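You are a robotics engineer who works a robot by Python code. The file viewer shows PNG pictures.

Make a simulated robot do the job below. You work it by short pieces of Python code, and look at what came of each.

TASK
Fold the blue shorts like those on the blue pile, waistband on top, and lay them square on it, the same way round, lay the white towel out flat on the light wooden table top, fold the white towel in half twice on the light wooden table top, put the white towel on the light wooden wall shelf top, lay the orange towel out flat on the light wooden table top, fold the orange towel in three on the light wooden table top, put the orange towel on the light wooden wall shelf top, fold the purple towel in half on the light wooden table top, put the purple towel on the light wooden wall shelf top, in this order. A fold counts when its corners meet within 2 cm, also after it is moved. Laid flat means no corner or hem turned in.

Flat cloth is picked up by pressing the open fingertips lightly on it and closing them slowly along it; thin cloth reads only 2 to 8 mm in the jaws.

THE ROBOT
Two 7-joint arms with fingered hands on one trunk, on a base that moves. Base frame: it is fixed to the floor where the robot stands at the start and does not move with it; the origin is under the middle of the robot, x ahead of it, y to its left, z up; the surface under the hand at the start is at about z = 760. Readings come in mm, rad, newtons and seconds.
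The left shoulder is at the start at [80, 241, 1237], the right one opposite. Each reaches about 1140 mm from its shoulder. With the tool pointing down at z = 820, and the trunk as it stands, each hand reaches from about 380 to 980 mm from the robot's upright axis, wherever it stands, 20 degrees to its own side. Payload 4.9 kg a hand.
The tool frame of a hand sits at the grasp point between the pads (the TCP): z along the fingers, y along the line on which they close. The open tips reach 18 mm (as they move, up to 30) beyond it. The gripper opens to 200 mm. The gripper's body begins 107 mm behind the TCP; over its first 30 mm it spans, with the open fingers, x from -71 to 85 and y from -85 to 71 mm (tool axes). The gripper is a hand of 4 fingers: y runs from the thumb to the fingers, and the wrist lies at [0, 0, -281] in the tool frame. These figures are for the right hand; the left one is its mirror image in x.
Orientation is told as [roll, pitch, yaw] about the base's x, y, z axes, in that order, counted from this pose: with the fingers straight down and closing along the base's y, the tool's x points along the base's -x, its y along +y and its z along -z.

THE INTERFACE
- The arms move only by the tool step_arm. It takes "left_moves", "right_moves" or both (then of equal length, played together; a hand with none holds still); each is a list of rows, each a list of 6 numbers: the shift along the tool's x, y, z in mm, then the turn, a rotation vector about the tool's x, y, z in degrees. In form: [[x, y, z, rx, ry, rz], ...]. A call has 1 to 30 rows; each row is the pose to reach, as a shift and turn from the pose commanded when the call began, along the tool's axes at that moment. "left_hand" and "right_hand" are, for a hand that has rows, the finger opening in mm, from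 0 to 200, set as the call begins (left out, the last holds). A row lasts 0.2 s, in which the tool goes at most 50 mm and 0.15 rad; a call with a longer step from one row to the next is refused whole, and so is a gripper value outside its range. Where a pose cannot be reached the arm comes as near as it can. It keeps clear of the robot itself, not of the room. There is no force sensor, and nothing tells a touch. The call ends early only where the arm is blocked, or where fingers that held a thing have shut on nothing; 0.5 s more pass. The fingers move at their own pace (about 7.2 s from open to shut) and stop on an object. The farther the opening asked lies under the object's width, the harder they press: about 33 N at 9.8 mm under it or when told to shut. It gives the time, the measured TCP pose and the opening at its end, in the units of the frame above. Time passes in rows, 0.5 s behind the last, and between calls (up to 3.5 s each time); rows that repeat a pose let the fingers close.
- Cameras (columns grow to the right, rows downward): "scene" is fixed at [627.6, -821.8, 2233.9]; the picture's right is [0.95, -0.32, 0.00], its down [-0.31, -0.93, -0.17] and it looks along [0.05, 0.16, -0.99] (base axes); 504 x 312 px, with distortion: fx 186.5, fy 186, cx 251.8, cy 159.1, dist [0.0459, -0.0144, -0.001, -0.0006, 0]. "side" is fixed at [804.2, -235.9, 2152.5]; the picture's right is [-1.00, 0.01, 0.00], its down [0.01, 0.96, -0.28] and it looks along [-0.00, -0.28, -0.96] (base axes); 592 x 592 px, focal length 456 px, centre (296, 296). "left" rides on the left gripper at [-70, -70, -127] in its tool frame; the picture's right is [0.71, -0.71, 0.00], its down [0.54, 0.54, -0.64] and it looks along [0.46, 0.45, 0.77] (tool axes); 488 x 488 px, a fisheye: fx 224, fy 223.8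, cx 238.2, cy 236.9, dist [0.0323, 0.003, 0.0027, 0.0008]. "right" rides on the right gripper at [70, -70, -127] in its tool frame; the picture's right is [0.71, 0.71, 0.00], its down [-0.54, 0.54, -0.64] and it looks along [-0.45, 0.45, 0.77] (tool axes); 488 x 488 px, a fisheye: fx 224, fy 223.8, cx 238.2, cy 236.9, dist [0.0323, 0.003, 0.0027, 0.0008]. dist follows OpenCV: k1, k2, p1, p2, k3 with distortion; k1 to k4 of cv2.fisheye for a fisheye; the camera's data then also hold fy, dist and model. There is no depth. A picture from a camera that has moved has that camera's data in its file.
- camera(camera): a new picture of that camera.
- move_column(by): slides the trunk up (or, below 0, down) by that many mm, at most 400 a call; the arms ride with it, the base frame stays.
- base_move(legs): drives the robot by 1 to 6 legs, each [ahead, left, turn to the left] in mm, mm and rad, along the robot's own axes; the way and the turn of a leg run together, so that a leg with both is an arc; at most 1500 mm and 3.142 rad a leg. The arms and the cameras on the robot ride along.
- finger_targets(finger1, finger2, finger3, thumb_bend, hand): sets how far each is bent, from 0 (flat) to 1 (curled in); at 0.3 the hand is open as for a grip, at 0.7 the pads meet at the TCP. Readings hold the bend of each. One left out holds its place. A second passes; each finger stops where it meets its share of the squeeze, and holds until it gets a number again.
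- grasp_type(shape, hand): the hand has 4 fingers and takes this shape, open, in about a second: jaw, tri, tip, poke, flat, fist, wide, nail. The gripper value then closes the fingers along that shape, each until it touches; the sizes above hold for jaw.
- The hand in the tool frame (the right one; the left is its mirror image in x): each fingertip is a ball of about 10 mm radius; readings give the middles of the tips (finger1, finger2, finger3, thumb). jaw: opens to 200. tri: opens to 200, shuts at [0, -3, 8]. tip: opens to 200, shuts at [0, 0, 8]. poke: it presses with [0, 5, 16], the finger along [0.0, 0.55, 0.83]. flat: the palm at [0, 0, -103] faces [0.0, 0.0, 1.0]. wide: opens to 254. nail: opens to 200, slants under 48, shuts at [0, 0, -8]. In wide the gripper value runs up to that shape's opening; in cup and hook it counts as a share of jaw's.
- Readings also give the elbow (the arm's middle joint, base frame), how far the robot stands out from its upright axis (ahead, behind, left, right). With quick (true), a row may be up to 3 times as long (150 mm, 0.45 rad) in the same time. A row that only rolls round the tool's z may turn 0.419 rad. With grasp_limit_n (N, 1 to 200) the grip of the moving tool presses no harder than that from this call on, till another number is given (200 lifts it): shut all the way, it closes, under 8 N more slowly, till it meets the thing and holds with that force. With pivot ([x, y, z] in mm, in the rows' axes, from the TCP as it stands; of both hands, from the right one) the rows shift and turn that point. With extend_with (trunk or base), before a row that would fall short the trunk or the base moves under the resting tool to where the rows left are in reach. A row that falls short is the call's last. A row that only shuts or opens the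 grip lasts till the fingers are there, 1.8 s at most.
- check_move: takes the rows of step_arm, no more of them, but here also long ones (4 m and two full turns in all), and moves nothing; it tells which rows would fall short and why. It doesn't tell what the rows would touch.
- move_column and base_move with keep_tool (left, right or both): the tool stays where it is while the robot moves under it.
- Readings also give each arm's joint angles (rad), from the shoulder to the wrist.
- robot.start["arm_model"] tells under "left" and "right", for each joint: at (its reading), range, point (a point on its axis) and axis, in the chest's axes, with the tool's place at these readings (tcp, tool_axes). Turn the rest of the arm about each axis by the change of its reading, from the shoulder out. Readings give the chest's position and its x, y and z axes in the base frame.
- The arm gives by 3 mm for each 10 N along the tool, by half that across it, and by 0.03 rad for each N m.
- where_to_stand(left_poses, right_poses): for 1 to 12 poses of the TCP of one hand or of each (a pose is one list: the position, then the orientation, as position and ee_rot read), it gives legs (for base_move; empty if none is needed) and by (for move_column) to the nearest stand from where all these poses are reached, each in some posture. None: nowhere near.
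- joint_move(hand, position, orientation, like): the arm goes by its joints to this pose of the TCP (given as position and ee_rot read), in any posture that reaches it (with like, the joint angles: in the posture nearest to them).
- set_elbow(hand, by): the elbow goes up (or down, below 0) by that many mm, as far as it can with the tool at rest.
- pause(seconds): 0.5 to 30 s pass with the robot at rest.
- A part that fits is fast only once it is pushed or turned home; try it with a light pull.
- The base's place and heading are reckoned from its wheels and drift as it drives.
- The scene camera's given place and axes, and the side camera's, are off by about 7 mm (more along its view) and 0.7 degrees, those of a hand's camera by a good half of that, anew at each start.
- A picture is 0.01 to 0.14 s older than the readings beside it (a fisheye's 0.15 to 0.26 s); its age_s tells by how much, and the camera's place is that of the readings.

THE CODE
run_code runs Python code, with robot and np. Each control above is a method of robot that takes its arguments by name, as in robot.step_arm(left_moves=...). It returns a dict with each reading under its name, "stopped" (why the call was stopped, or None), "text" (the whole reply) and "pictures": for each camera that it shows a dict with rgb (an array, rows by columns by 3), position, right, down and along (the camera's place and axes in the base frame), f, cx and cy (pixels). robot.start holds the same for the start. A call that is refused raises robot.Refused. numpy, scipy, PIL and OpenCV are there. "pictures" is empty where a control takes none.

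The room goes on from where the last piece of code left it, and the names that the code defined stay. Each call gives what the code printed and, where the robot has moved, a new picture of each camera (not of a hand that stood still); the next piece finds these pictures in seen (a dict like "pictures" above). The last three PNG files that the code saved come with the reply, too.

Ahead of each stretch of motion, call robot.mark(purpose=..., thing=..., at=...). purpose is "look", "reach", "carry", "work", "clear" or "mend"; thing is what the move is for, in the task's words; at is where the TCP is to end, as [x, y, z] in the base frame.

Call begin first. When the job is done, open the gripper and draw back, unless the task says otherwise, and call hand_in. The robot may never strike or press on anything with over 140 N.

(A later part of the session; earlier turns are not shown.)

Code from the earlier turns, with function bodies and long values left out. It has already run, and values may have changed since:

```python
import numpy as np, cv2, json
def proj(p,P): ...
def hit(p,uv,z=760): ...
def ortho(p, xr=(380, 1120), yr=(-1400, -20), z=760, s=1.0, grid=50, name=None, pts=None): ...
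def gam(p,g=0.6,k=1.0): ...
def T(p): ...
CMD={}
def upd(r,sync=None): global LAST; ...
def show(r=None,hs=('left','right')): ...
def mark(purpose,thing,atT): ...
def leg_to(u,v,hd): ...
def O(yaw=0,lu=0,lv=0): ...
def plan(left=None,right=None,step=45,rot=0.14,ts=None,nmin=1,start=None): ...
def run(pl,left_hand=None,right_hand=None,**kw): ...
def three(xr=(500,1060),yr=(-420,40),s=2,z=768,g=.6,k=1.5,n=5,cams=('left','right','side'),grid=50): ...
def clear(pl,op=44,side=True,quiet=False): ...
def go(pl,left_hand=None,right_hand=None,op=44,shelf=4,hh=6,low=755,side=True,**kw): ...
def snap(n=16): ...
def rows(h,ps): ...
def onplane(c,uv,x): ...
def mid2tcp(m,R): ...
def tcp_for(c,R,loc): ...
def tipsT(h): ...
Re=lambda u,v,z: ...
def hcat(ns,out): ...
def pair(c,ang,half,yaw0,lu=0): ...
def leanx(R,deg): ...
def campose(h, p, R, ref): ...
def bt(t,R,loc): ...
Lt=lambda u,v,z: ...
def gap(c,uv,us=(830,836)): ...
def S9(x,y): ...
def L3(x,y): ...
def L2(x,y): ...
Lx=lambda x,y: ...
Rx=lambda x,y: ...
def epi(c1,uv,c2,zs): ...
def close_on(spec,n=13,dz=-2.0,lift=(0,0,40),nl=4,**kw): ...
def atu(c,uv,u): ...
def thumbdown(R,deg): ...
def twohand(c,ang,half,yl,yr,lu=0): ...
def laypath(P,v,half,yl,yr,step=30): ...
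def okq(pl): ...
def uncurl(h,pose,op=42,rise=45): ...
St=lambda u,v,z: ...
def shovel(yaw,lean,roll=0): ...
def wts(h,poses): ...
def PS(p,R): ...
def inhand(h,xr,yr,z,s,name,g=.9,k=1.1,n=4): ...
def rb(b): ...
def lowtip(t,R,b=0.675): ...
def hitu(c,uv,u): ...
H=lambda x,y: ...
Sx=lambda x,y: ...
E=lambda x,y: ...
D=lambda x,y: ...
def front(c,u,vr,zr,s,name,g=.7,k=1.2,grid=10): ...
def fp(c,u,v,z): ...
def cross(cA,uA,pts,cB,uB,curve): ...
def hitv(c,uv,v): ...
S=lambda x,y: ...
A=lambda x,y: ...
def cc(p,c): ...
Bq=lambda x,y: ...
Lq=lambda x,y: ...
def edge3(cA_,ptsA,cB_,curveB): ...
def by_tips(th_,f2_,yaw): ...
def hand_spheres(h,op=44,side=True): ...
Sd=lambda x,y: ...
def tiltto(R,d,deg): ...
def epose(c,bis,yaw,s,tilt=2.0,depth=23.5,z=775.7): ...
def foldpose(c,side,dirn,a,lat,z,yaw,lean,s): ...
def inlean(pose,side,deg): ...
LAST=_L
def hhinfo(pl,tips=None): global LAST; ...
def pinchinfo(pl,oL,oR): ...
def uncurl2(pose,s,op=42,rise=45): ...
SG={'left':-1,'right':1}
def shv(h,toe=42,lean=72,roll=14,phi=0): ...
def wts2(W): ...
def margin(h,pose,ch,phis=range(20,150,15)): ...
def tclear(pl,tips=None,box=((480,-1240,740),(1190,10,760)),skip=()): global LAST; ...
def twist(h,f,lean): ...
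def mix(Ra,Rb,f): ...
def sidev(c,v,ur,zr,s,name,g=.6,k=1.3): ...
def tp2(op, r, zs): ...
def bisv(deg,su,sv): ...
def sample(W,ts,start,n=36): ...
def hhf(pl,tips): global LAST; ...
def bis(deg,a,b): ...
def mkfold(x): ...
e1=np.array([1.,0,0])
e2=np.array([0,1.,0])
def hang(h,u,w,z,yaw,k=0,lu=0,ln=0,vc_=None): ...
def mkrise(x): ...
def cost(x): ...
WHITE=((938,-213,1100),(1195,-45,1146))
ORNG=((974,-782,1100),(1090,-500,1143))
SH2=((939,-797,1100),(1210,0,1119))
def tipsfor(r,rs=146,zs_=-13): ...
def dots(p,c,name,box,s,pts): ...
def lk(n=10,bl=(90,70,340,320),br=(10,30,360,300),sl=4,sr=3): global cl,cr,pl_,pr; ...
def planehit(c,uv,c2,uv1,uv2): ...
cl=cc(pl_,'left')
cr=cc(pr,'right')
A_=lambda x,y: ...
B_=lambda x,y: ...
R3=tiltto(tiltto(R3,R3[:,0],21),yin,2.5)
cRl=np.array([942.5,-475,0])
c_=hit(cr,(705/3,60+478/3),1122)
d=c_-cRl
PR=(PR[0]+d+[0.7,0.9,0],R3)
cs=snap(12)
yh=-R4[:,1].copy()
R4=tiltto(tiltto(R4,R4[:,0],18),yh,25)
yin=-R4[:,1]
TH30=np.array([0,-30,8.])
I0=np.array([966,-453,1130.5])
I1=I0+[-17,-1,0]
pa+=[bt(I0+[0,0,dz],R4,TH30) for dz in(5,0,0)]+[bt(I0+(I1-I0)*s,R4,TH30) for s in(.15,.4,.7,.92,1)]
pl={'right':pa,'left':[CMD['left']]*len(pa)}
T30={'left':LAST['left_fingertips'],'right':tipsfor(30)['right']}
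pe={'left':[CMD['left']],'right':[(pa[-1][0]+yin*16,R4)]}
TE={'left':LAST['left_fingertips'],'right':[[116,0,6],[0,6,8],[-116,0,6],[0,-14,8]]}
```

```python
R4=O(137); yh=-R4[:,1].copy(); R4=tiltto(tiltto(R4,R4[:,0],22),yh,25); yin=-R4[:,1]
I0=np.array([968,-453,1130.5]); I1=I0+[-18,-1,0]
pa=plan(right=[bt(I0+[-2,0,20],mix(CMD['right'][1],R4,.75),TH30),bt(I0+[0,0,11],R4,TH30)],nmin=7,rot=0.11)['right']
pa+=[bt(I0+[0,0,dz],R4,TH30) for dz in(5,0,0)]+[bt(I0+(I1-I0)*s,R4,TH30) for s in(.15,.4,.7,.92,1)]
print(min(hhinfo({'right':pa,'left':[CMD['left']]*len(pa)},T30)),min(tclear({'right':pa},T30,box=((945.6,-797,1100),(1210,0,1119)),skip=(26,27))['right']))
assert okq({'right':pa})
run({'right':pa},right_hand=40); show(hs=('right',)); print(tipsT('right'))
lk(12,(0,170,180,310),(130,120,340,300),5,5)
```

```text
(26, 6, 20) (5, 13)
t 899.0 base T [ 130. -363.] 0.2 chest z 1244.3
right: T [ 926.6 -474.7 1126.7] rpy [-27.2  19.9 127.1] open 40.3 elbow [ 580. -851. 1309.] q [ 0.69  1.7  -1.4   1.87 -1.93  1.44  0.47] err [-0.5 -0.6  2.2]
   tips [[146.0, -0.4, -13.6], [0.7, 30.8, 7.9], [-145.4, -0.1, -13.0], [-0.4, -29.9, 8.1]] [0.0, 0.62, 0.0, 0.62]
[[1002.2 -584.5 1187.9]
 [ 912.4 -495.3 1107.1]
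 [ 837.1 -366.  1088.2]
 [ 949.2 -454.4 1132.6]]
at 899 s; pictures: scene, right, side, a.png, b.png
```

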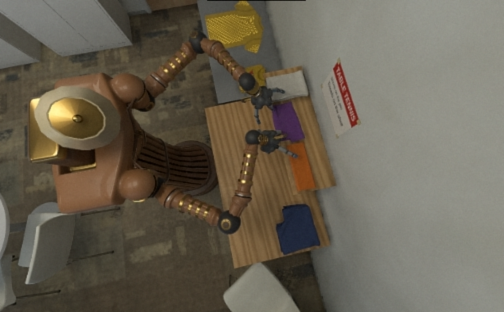

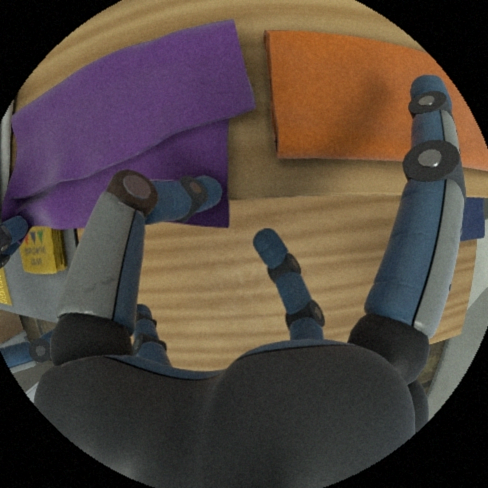

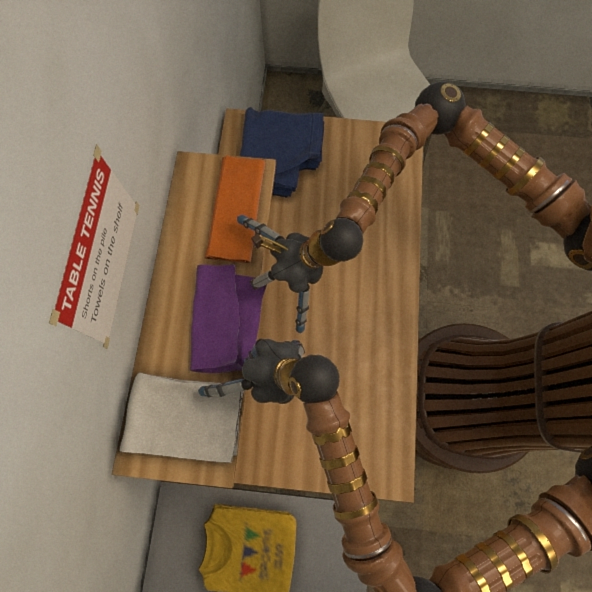

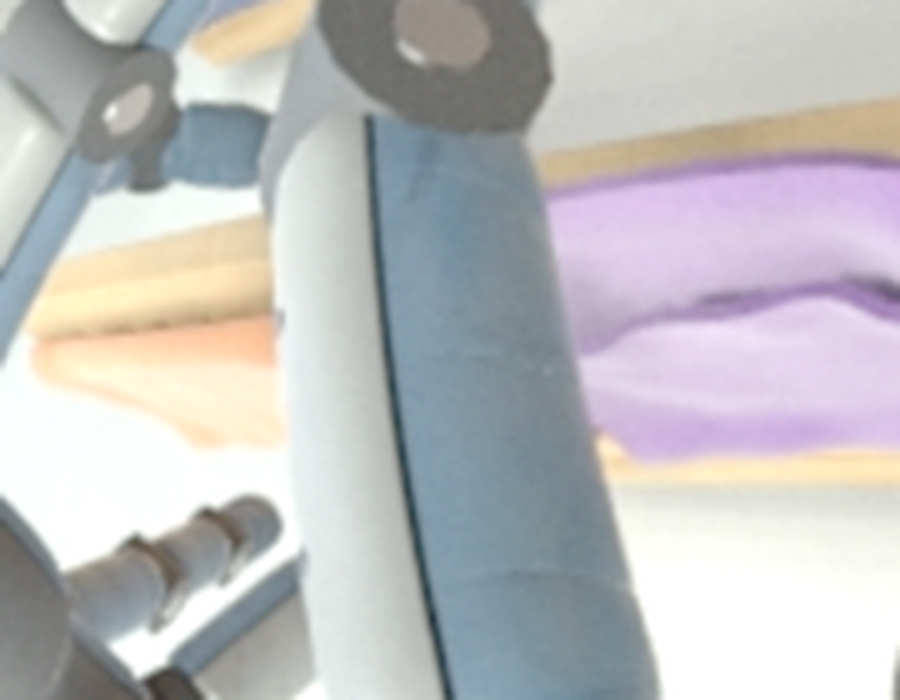

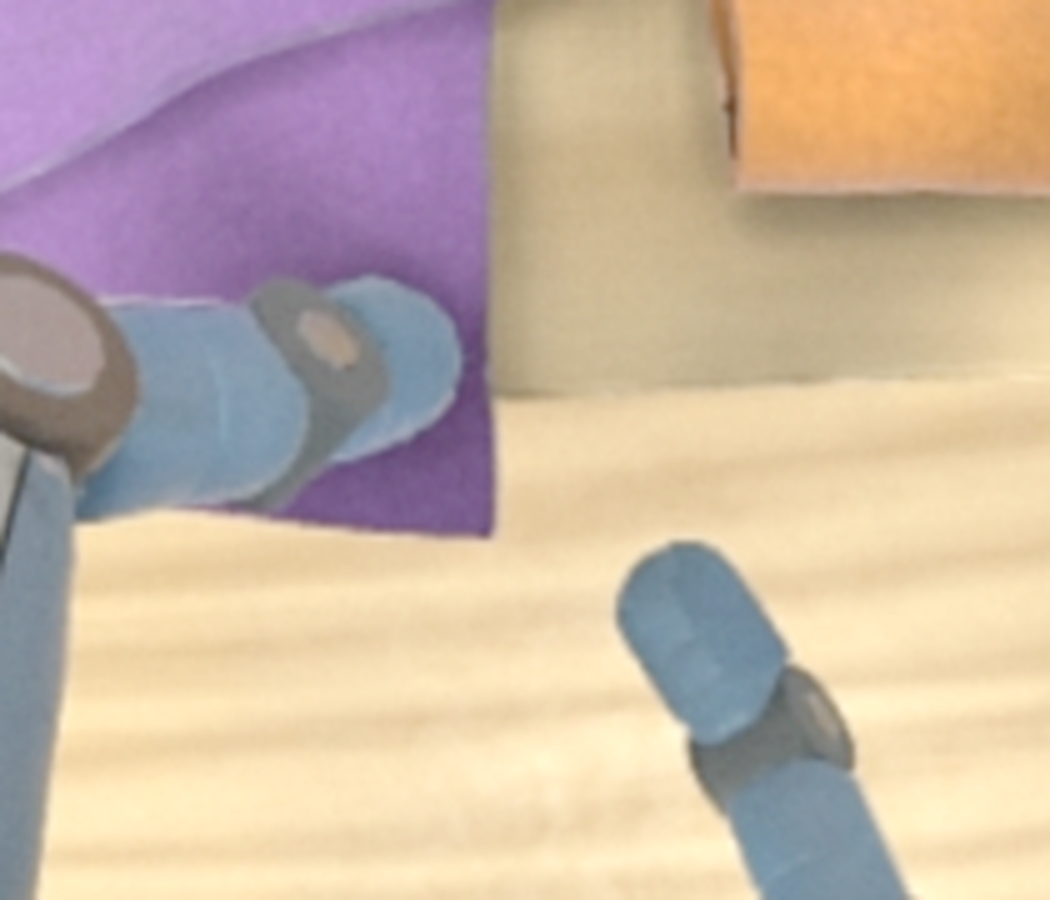

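```python
close_on({'right':yin*14+[-1,0,0]},n=11,dz=1.0,lift=(-3,-2,16),nl=3); show(hs=('right',)); print(tipsT('right'))
lk(12,(0,170,180,310),(130,120,340,300),5,5)
```

```text
t 902.3 base T [ 130. -363.] 0.2 chest z 1244.2
right: T [ 931.4 -467.6 1148.1] rpy [-26.8  19.9 127.3] open 12.5 elbow [ 585. -841. 1322.] q [ 0.66  1.73 -1.38  1.83 -1.89  1.46  0.45] err [-0.4 -0.7  0.8]
   tips [[132.2, 0.0, -2.0], [-0.8, -1.1, 8.5], [-130.7, -0.2, -1.6], [0.8, -24.3, 5.6]] [0.15, 0.72, 0.15, 0.63]
[[1005.6 -566.6 1194.7]
 [ 936.2 -466.  1141.2]
 [ 856.3 -369.7 1105.1]
 [ 949.9 -451.9 1154. ]]
at 902 s; pictures: scene, right, side, a.png, b.png
```

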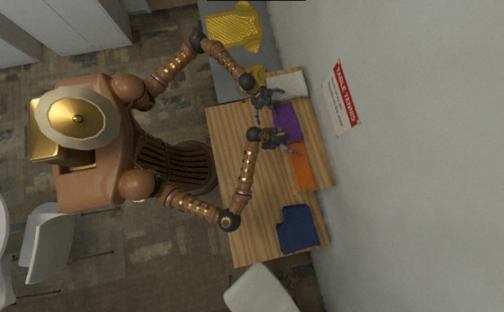

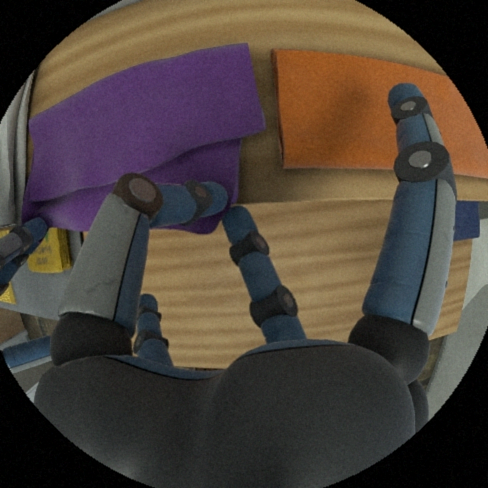

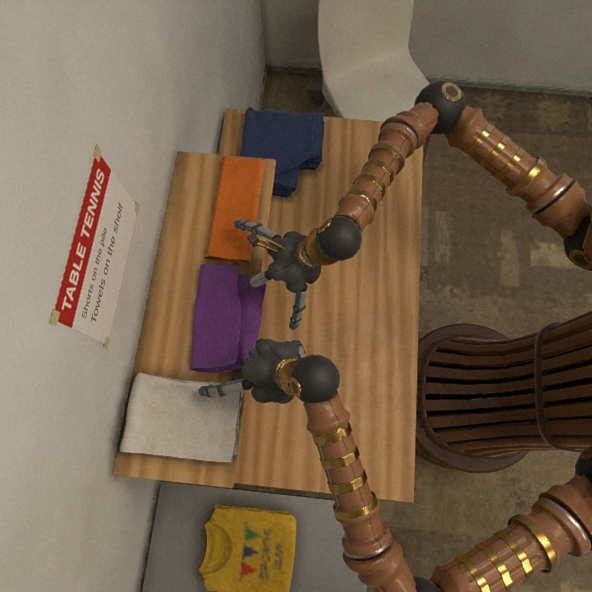

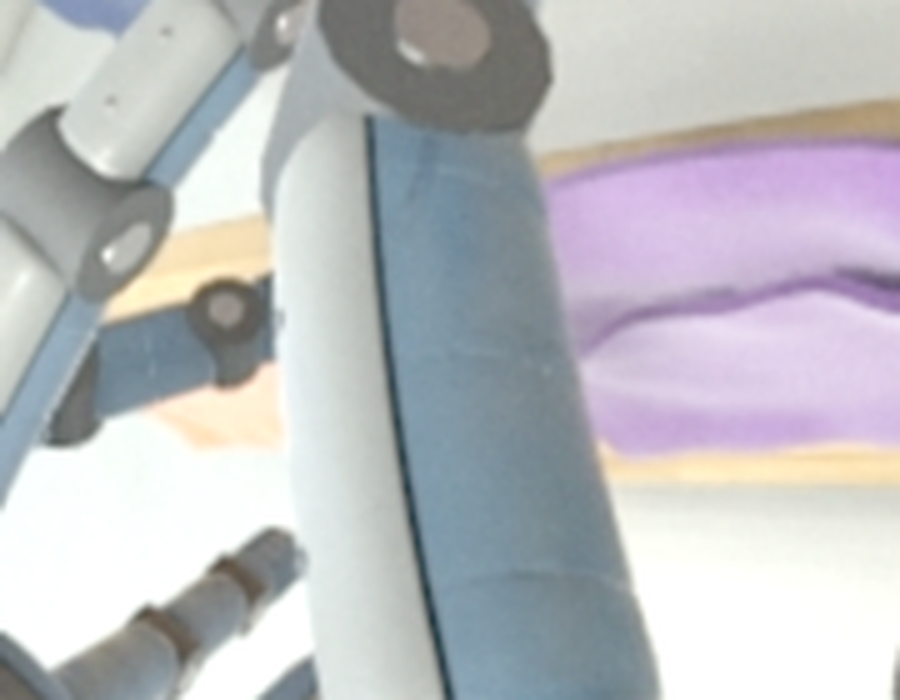

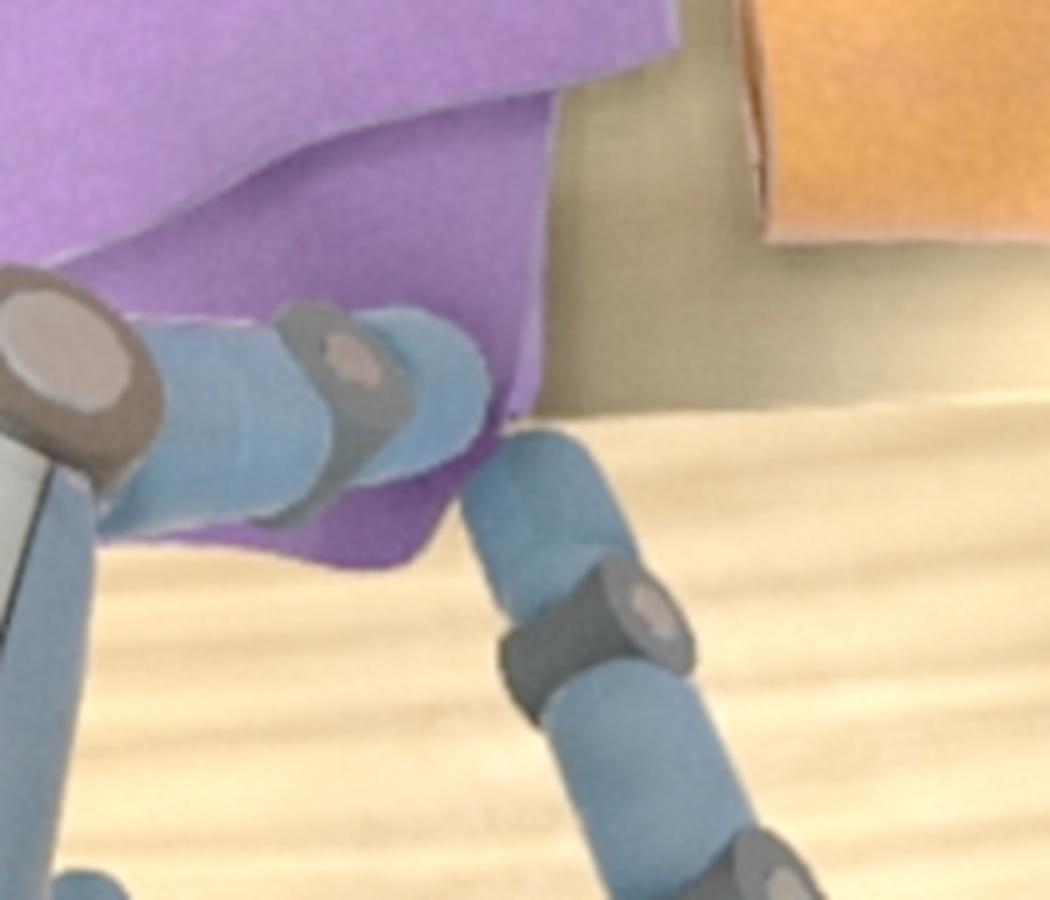

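```python
PO={'left':np.array([-1,0,11.]),'right':np.array([0,-12.7,7.])}
def hng(h,u,w,z,yaw,k=0,lu=0,ln=0,vc=-357,du=0):
    side=e2*(-SG[h]); s=1 if h=='left' else -1   # s: +1 finger2 is the inner tip
    R=O(yaw); R=tiltto(R,s*R[:,1],ln); R=tiltto(R,-side,k); R=tiltto(R,[1,0,0],lu)
    return bt(np.array([u-SG[h]*du,vc,z])+side*w/2,R,PO[h])
seq=[(940,1185,4,20,16),(945,1250,4,20,9),(925,1305,5,20,4),(860,1320,6,18,2),(790,1300,6,14,0)]
W={h:[hng(h,u,205,z,y,k,lu,ln) for u,z,k,lu,ln in seq] for h,y in(('left',210),('right',143))}
pl=plan(**W,step=30)
print([x[0] for x in hhinfo(pl)])
for b in(WHITE,ORNG,SH2): print([min(v) for v in tclear(pl,box=b).values()])
mark('mend','purple towel',(640,-460,790))
go(pl,side='now',hh=12); show()
lk(8,(60,60,380,360),(40,40,380,360),3,3)
```

```text
[33, 41, 51, 62, 67, 70, 68, 66, 64, 62, 61, 61, 61, 62, 62, 62, 62]
[(19, 26), (170, 20)]
[(212, 6), (38, 6)]
[(16, 27), (12, 13)]
rows 17 lshelf=18@0 lwall=151@6 llow=1112@0 rshelf=13@0 rwall=154@7 rlow=1102@0 hh=33@0
t 906.7 base T [ 130. -363.] 0.2 chest z 1244.0
left: T [ 787.5 -253.9 1311.6] rpy [  12.2    9.1 -149.9] open 0.0 elbow [ 554.  116. 1410.] q [ 0.69  1.91 -1.07  1.75  1.82 -1.78  0.11] err [-0.7 -1.1  0.8]
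   tips [[-116.4, 0.2, 5.9], [-1.3, 8.0, 11.6], [115.1, -0.3, 7.0], [-0.7, -8.1, 10.5]] [0.26, 0.67, 0.26, 0.7]
right: T [ 780.9 -471.7 1304.4] rpy [-13.2   7.4 142.7] open 9.3 elbow [ 546. -849. 1417.] q [ 0.73  1.92 -1.09  1.78 -1.29  1.74  0.25] err [-0.3 -1.4  0.5]
   tips [[114.8, 0.4, 6.6], [-1.1, -2.1, 7.4], [-115.1, -0.7, 7.6], [-0.6, -23.0, 7.2]] [0.26, 0.71, 0.27, 0.64]
at 909 s; pictures: scene, right, left, side, a.png, b.png
```

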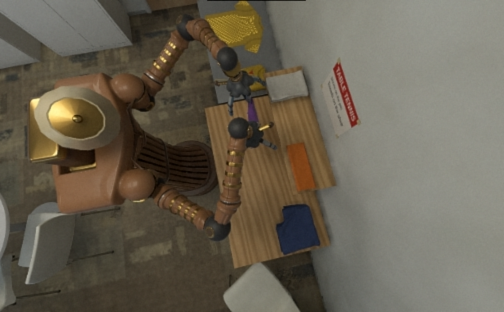

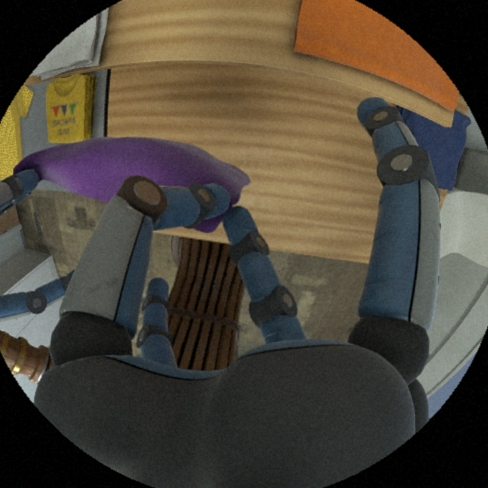

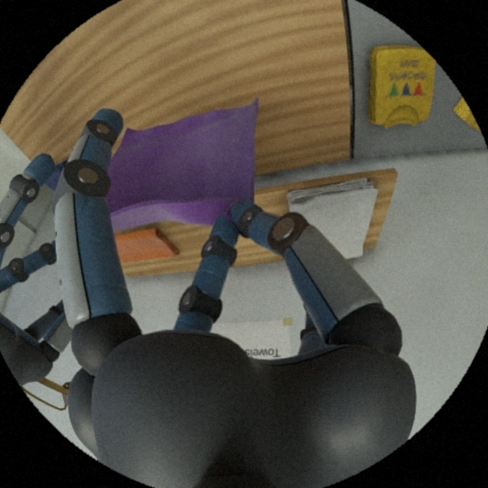

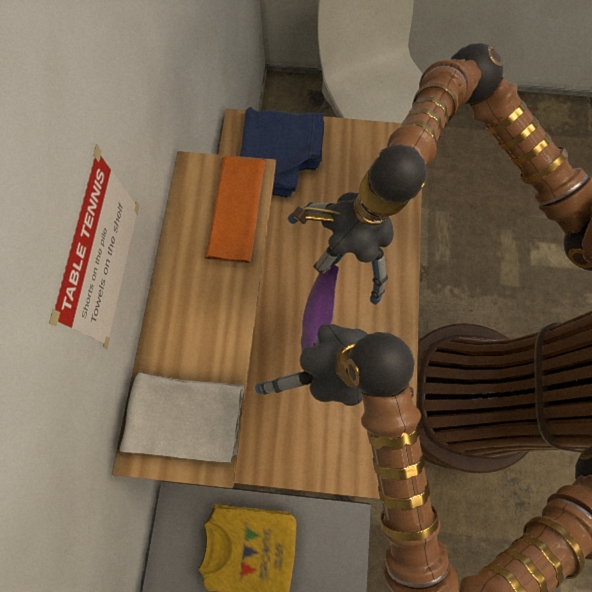

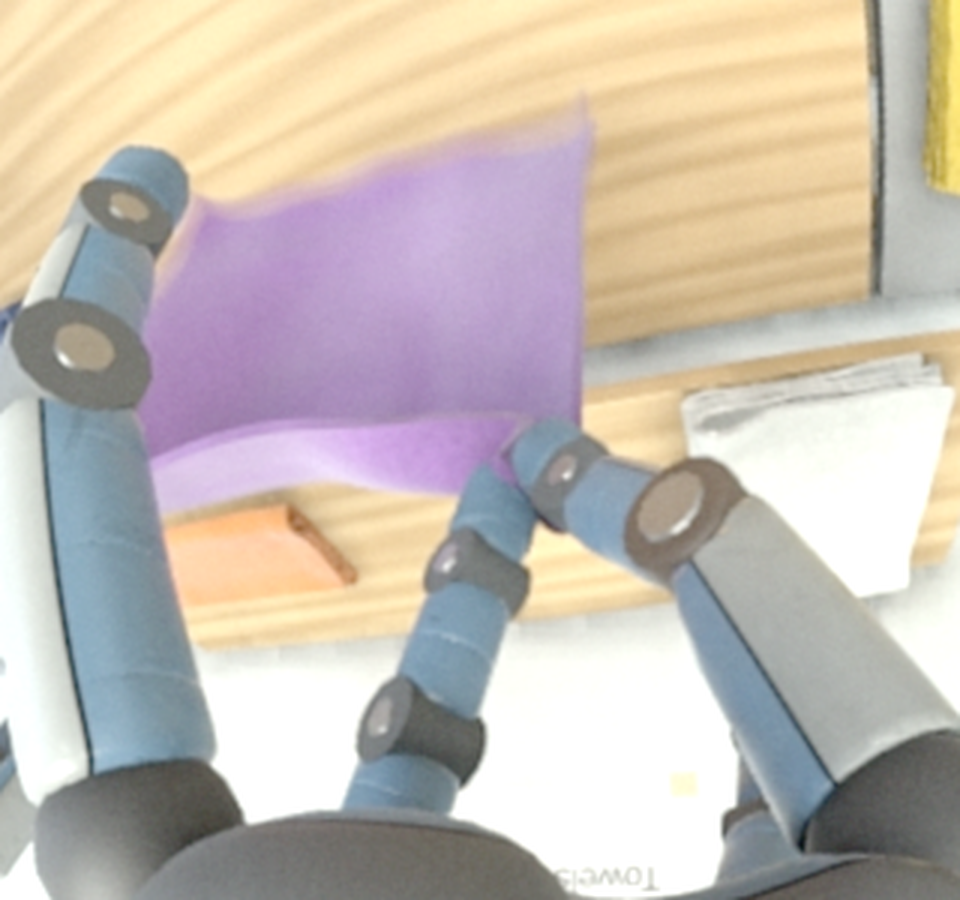

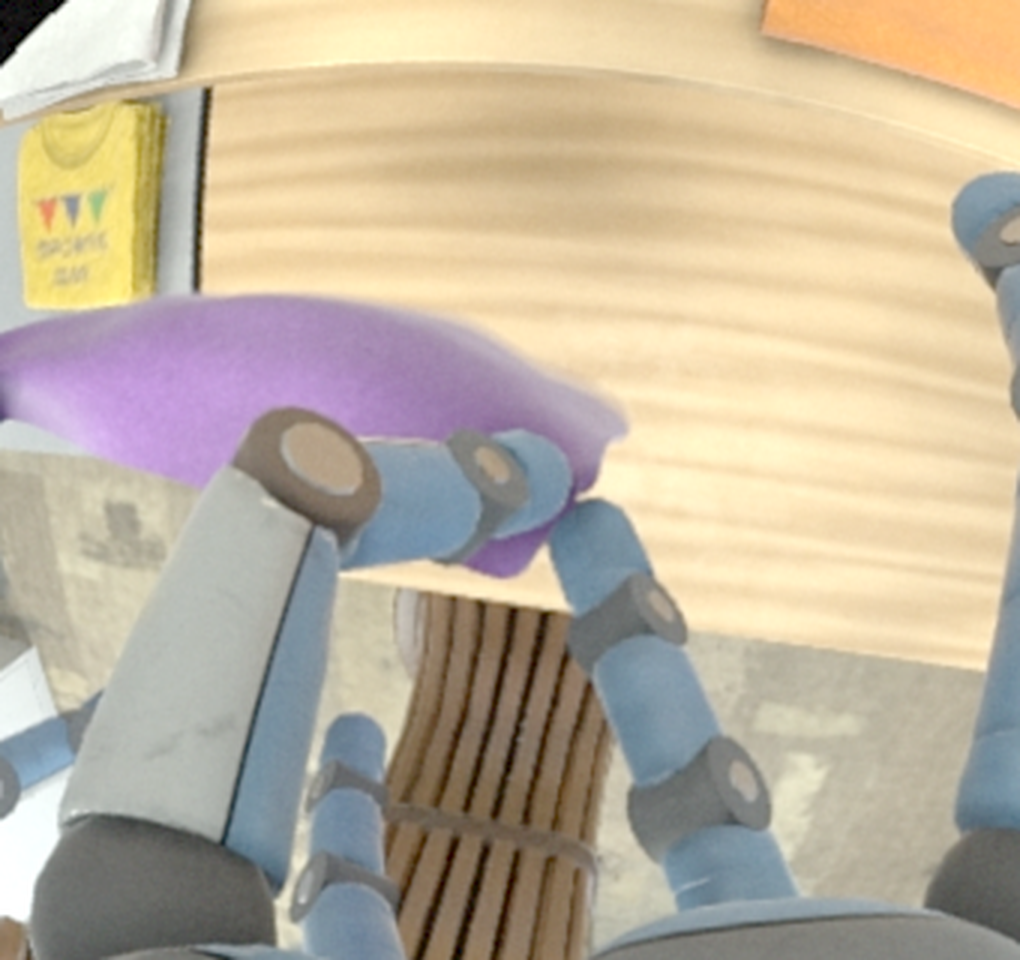

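```python
upd(robot.base_move(legs=[leg_to(-110,-358,0)],keep_tool='both'),['left','right']); show()
lk(10,(60,60,380,360),(40,40,380,360),3,3)
PO={'left':np.array([-1,0,11.]),'right':np.array([-0.8,-12.5,7.3])}
q1={h:CMD[h][0]+CMD[h][1]@PO[h] for h in SG}; print(q1)
```

```text
t 916.2 base T [-110. -362.] 0.3 chest z 1244.5
left: T [ 784.5 -249.2 1311.4] rpy [  12.4    9.1 -149.3] open 0.0 elbow [ 377.  -41. 1408.] q [ 0.27  1.92 -1.28  0.82  1.59 -1.74 -0.46] err [0. 0. 0.]
   tips [[-116.4, 0.2, 5.9], [-1.3, 8.0, 11.6], [115.1, -0.3, 7.0], [-0.7, -8.1, 10.5]] [0.26, 0.67, 0.26, 0.7]
right: T [ 780.  -467.  1304.3] rpy [-13.3   7.5 143.5] open 9.3 elbow [ 377. -691. 1411.] q [ 0.32  1.93 -1.32  0.88 -1.49  1.72 -0.32] err [0. 0. 0.]
   tips [[115.3, -0.1, 6.7], [-1.1, -2.1, 7.4], [-115.1, -0.7, 7.6], [-0.6, -23.0, 7.2]] [0.26, 0.71, 0.27, 0.64]
{'left': array([ 786.28586408, -250.86378146, 1300.63280951]), 'right': array([ 788.03418941, -455.73034596, 1300.00137926])}
at 918 s; pictures: scene, right, left, side, a.png, b.png
```

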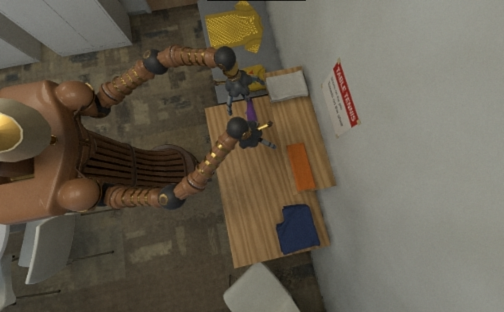

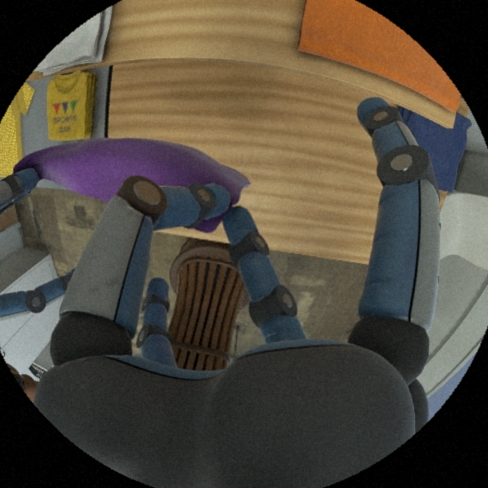

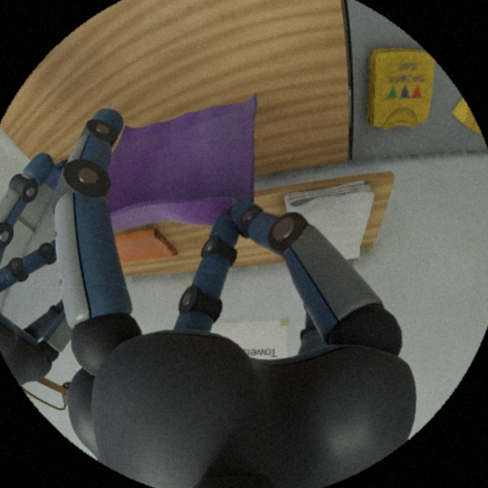

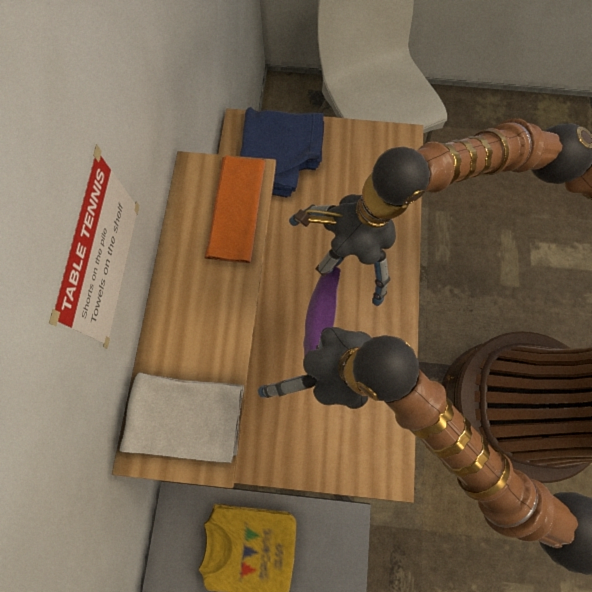

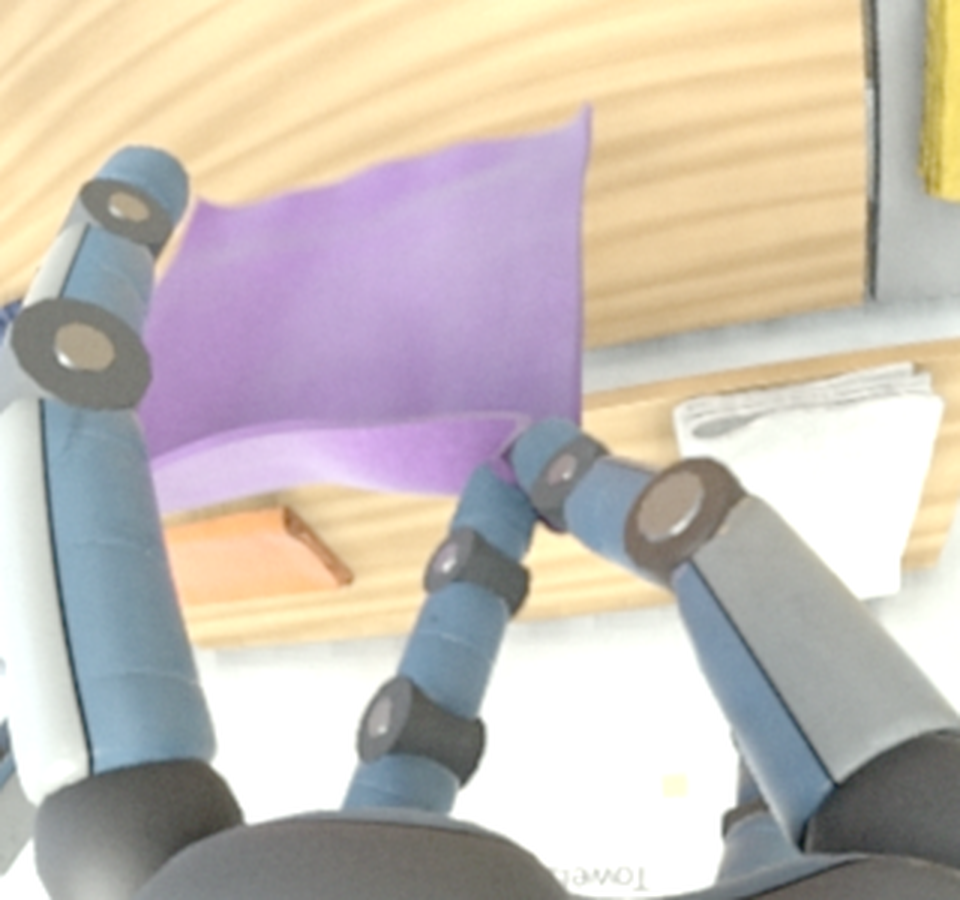

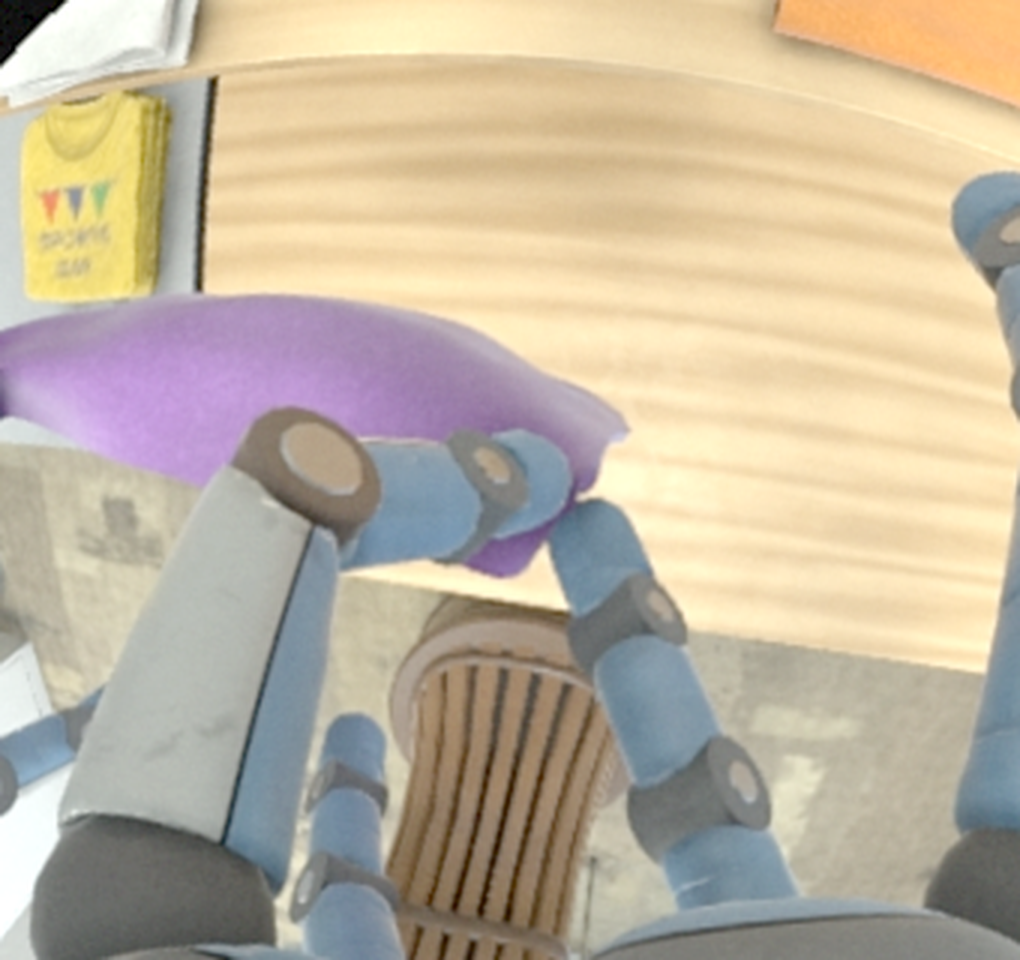

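```python
seq=[(792,1160,6,14),(780,1048,6,14),(722,995,6,14),(640,946,6,14),(550,886,5,13),(475,842,5,11),(418,826,4,8)]
W={h:[hng(h,u,208,z,y,k,lu,0,vc=-356) for u,z,k,lu in seq] for h,y in(('left',210),('right',143))}
pl=plan(**W,step=34)
print([x[0] for x in hhinfo(pl)],[min(v) for v in tclear(pl,box=SH2).values()])
mark('mend','purple towel',pl['right'][-1][0])
go(pl,side='now',hh=12); show()
o=three(xr=(380,720),yr=(-540,-180),s=2.6,z=763,g=.6,k=1.3,n=8,grid=20)
```

```text
[70, 71, 71, 72, 72, 73, 73, 73, 73, 73, 73, 73, 73, 73, 73, 73, 73, 73, 73, 73, 73, 73, 72, 72, 72, 72] [(44, 20), (55, 6)]
rows 26 lshelf=45@7 lwall=300@5 llow=817@25 rshelf=56@7 rwall=313@5 rlow=812@25 hh=70@0
t 923.6 base T [-110. -362.] 0.3 chest z 1245.4
left: T [ 416.9 -250.2  836.6] rpy [   7.5    5.  -150. ] open 0.0 elbow [ 285.  175. 1127.] q [ 0.83  1.32 -1.78  2.26  1.11 -1.49  0.4 ] err [-0.4  0.5 -0.4]
   tips [[-116.4, 0.2, 5.9], [-1.3, 8.0, 11.6], [115.1, -0.3, 7.0], [-0.7, -8.1, 10.5]] [0.26, 0.67, 0.26, 0.7]
right: T [ 409.6 -470.9  830.9] rpy [ -7.8   3.8 143.2] open 9.9 elbow [ 295. -897. 1151.] q [ 0.84  1.38 -1.83  2.29 -2.02  1.42  0.57] err [-0.6  0.  -0.6]
   tips [[114.9, -0.3, 6.7], [-1.1, -2.1, 7.4], [-115.1, -0.7, 7.6], [-0.6, -23.0, 7.2]] [0.26, 0.72, 0.26, 0.64]
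at 924 s; pictures: scene, right, left, side, a.png, b.png, c.png
```

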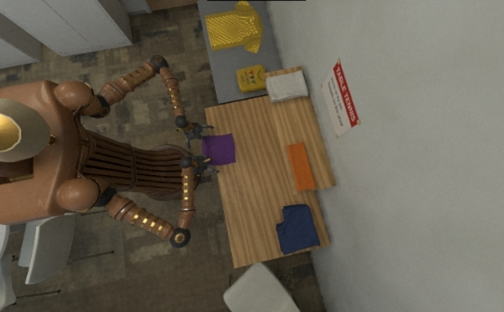

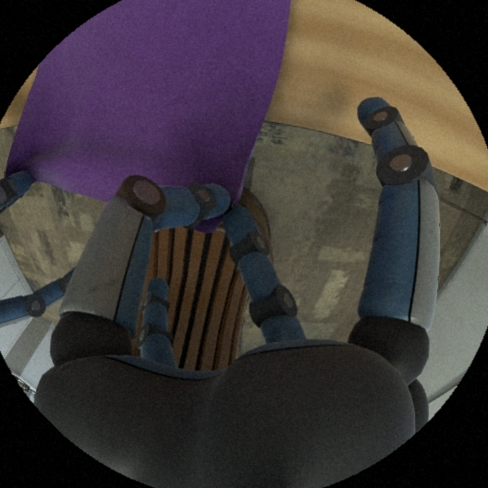

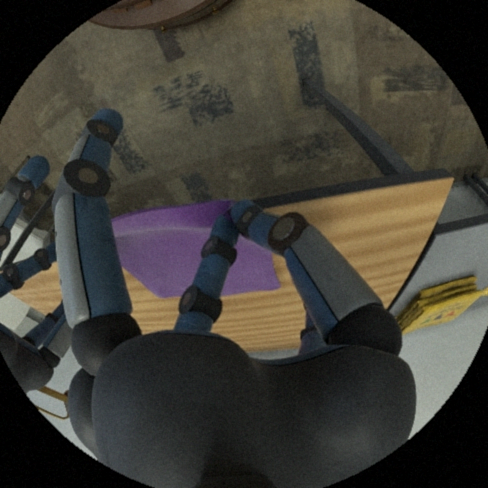

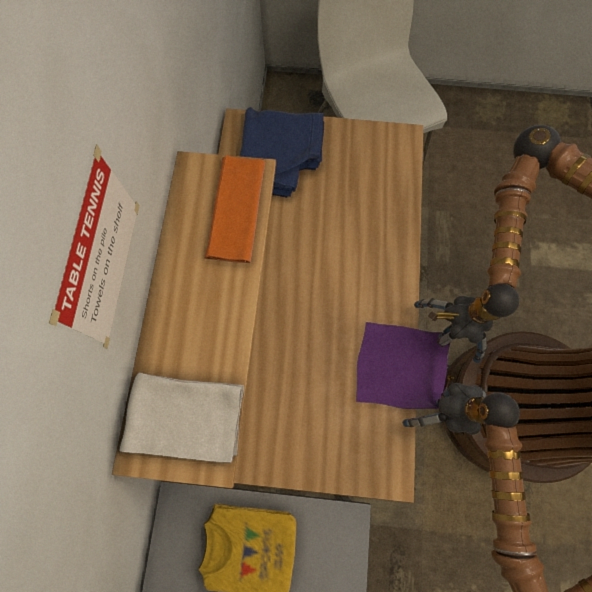

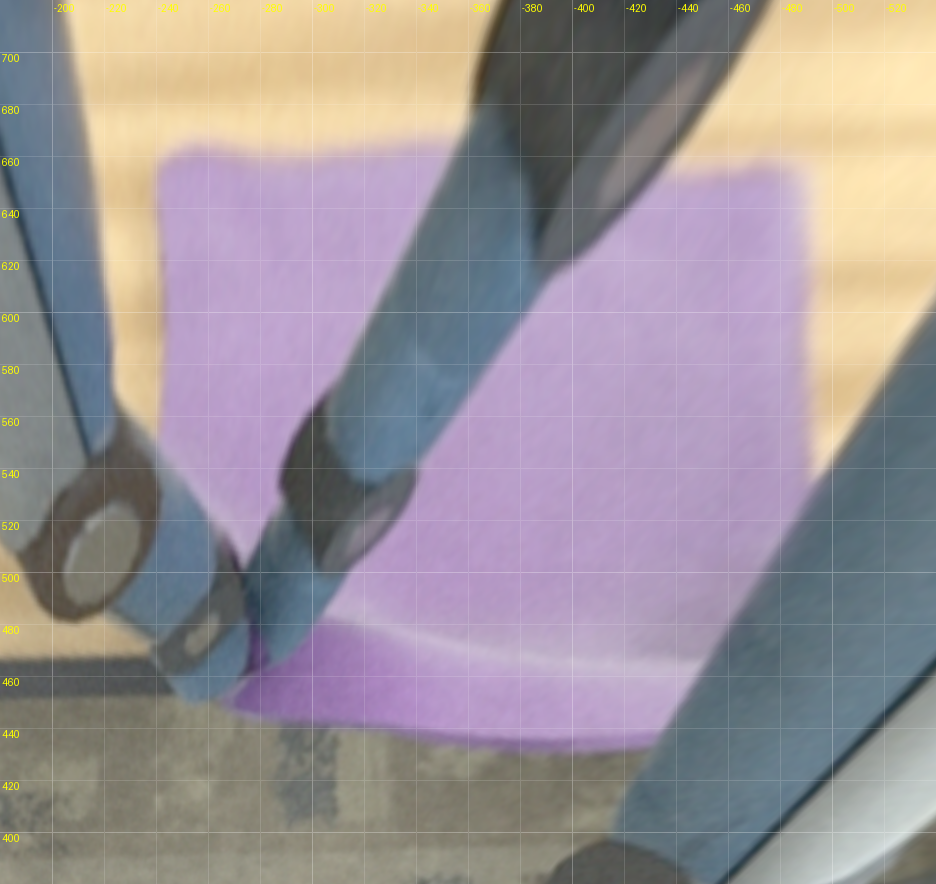

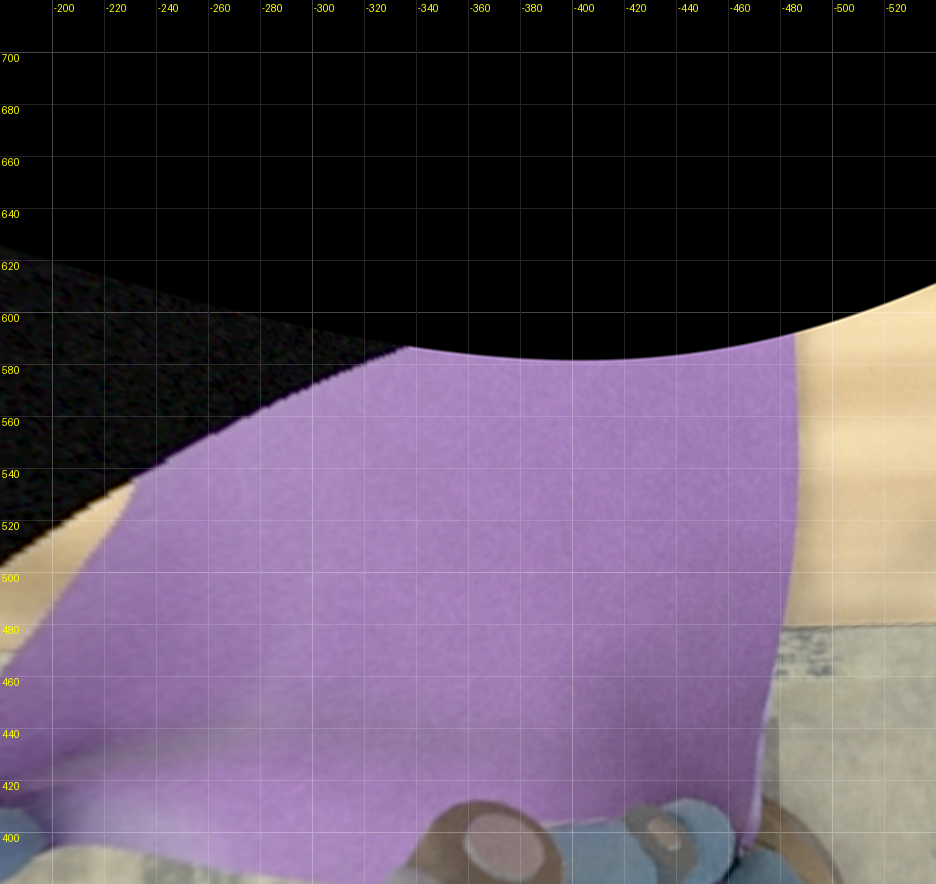

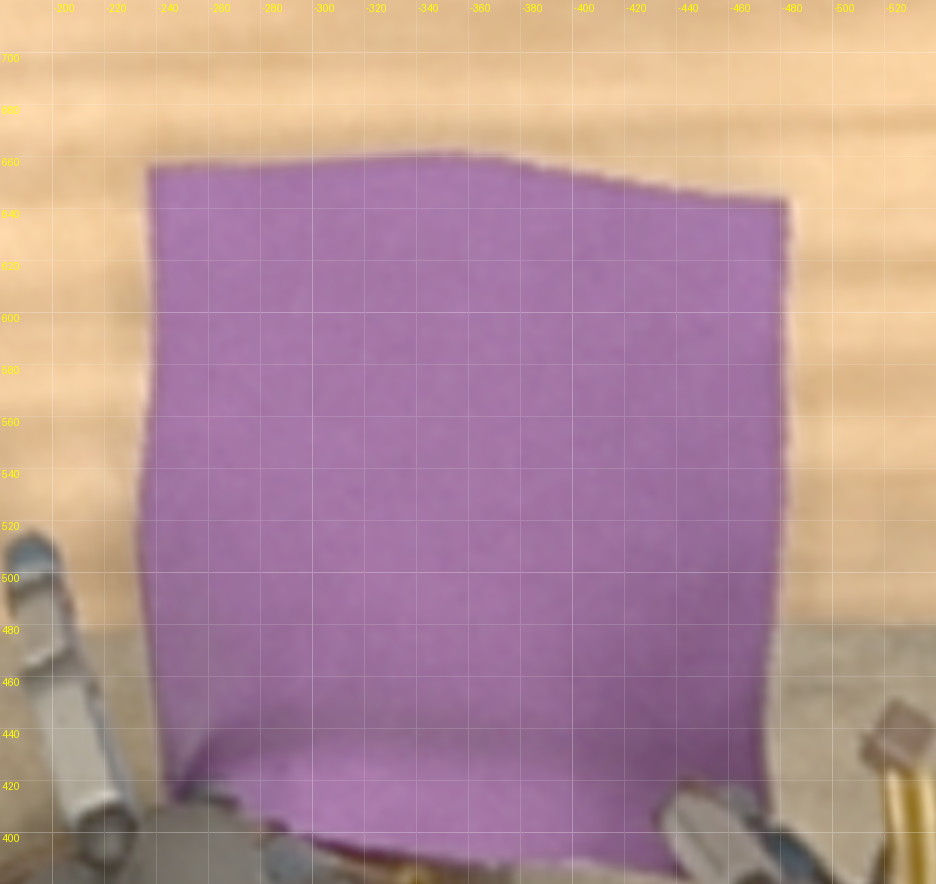

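```python
FL=np.array([657,-240,0.]); FR=np.array([644,-487,0.])
endp={'left':FL+[-17,-17,0],'right':FR+[-20,19,0]}
stp={h:CMD[h][0]+CMD[h][1]@PO[h] for h in SG}
fr=[(0.12,853),(0.29,870),(0.47,874),(0.66,865),(0.83,841),(0.945,812),(0.99,794)]
def mkfold2(x):
    yl=[x[0],x[1],x[2],x[3],332,331,330]; yr=[146,x[4],x[5],x[6],x[7],46,41]
    kl=[x[8]*.7,x[8],x[9],x[10],4,2,0]; kr=[x[11]*.7,x[11],x[12],x[13],x[13]*.6,2,0]; ln=[0,0,2,7,14,22,26]; lu=[5,2,0,0,0,0,0]
    W={}
    for h,side,ys,ks,s in(('left',e2,yl,kl,1),('right',-e2,yr,kr,-1)):
        W[h]=[]
        for (f,z),y,k,l,a in zip(fr,ys,ks,ln,lu):
            R=O(y-2*f); R=tiltto(R,-s*R[:,1],l); R=tiltto(R,-side,k); R=tiltto(R,e1,a)
            q=stp[h]*(1-f)+endp[h]*f; q[2]=z
            W[h].append(bt(q,R,PO[h]))
    return W
x0=np.array([234,272,310,331,145,135,103,64,7,7,6,7,9,8.])
pf=plan(**mkfold2(x0),step=26,rot=0.149,ts=[0,1.1,2.4,3.7,5.1,6.5,7.5,8.1])
print([x[0] for x in hhinfo(pf)],[round(np.linalg.norm(a[0]+a[1]@PO['left']-b[0]-b[1]@PO['right'])) for a,b in zip(pf['left'],pf['right'])][::3])
print([min(v) for v in tclear(pf).values()]); clear(pf,side='now'); print(okq(pf))
```

```text
[71, 68, 65, 62, 58, 55, 52, 53, 57, 65, 59, 52, 51, 56, 66, 69, 68, 69, 71, 73, 70, 62, 56, 53, 54, 61, 68, 66, 61, 59, 58, 58, 58, 58, 58, 58, 58] [208, 208, 208, 209, 209, 209, 210, 210, 211, 211, 211, 212, 212]
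[(20, 13), (19, 27)]
rows 37 lshelf=196@36 lwall=452@36 llow=786@36 rshelf=206@36 rwall=463@36 rlow=785@36 hh=51@12
True
at 924 s; pictures: scene, side
```

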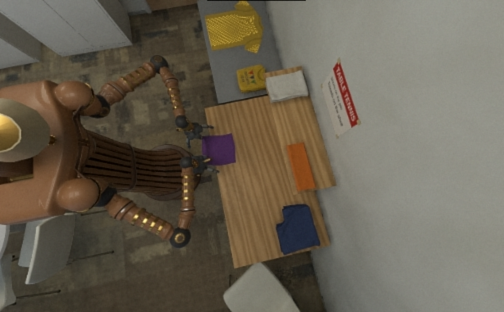

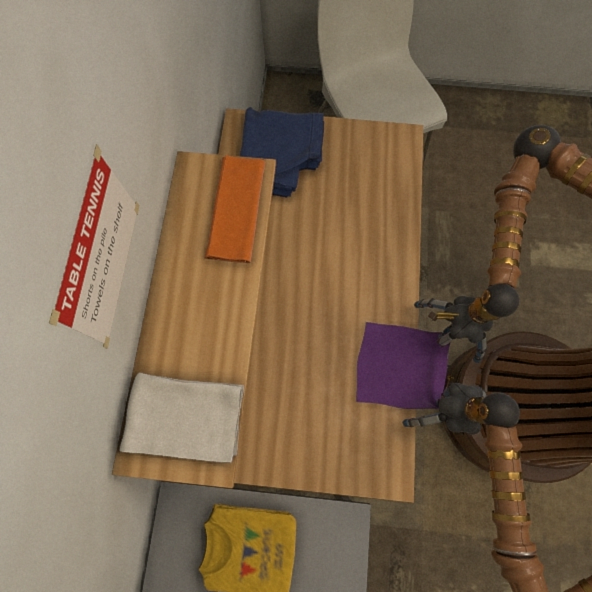

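```python
def mkfold2(yl,yr):
    kl=[5,7,7,6,4,2,0]; kr=[5,7,8,8,5,2,0]; ln=[0,0,2,7,14,22,26]; lu=[5,2,0,0,0,0,0]
    W={}
    for h,side,ys,ks,s in(('left',e2,yl,kl,1),('right',-e2,yr,kr,-1)):
        W[h]=[]
        for (f,z),y,k,l,a in zip(fr,ys,ks,ln,lu):
            R=O(y-2*f); R=tiltto(R,-s*R[:,1],l); R=tiltto(R,-side,k); R=tiltto(R,e1,a)
            q=stp[h]*(1-f)+endp[h]*f; q[2]=z
            W[h].append(bt(q,R,PO[h]))
    return W
p2_=plan(**mkfold2([232,262,292,316,328,330,330],[138,124,103,78,56,45,41]),step=26,rot=0.149,ts=[0,1.1,2.4,3.7,5.0,6.2,7.2,7.8])
print(len(p2_['left']),min(hhinfo(p2_)))
if min(hhinfo(p2_))[0]>18: pf=p2_
mark('work','purple towel',pf['right'][-1][0])
go(pf,side='now',hh=12); show()
o=three(xr=(470,700),yr=(-520,-200),s=3,z=764,g=.6,k=1.3,n=10,grid=20)
```

```text
27 (31, 6, 20)
rows 27 lshelf=196@26 lwall=452@26 llow=786@26 rshelf=206@26 rwall=463@26 rlow=785@26 hh=31@6
t 929.3 base T [-110. -362.] 0.3 chest z 1244.3
left: T [ 639.2 -252.6  803.3] rpy [-25.8  -0.1 -32. ] open 0.0 elbow [ 336.   55. 1056.] q [ 0.53  1.11 -1.31  1.21  1.5  -1.6   1.63] err [-0.3 -0.3 -0.6]
   tips [[-116.4, 0.2, 5.9], [-4.5, 7.4, 12.2], [115.1, -0.3, 7.0], [0.2, -9.2, 11.5]] [0.26, 0.67, 0.26, 0.7]
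right: T [ 615.4 -462.   805.7] rpy [26.1  0.1 38.8] open 9.3 elbow [ 348. -795. 1098.] q [ 0.58  1.23 -1.52  1.28 -1.46  1.51  1.57] err [-0.8  0.2 -0.3]
   tips [[114.4, -0.1, 4.8], [1.8, -1.7, 7.2], [-114.6, 0.7, 5.9], [-0.7, -21.9, 7.8]] [0.26, 0.71, 0.26, 0.64]
at 929 s; pictures: scene, right, left, side, a.png, b.png, c.png
```

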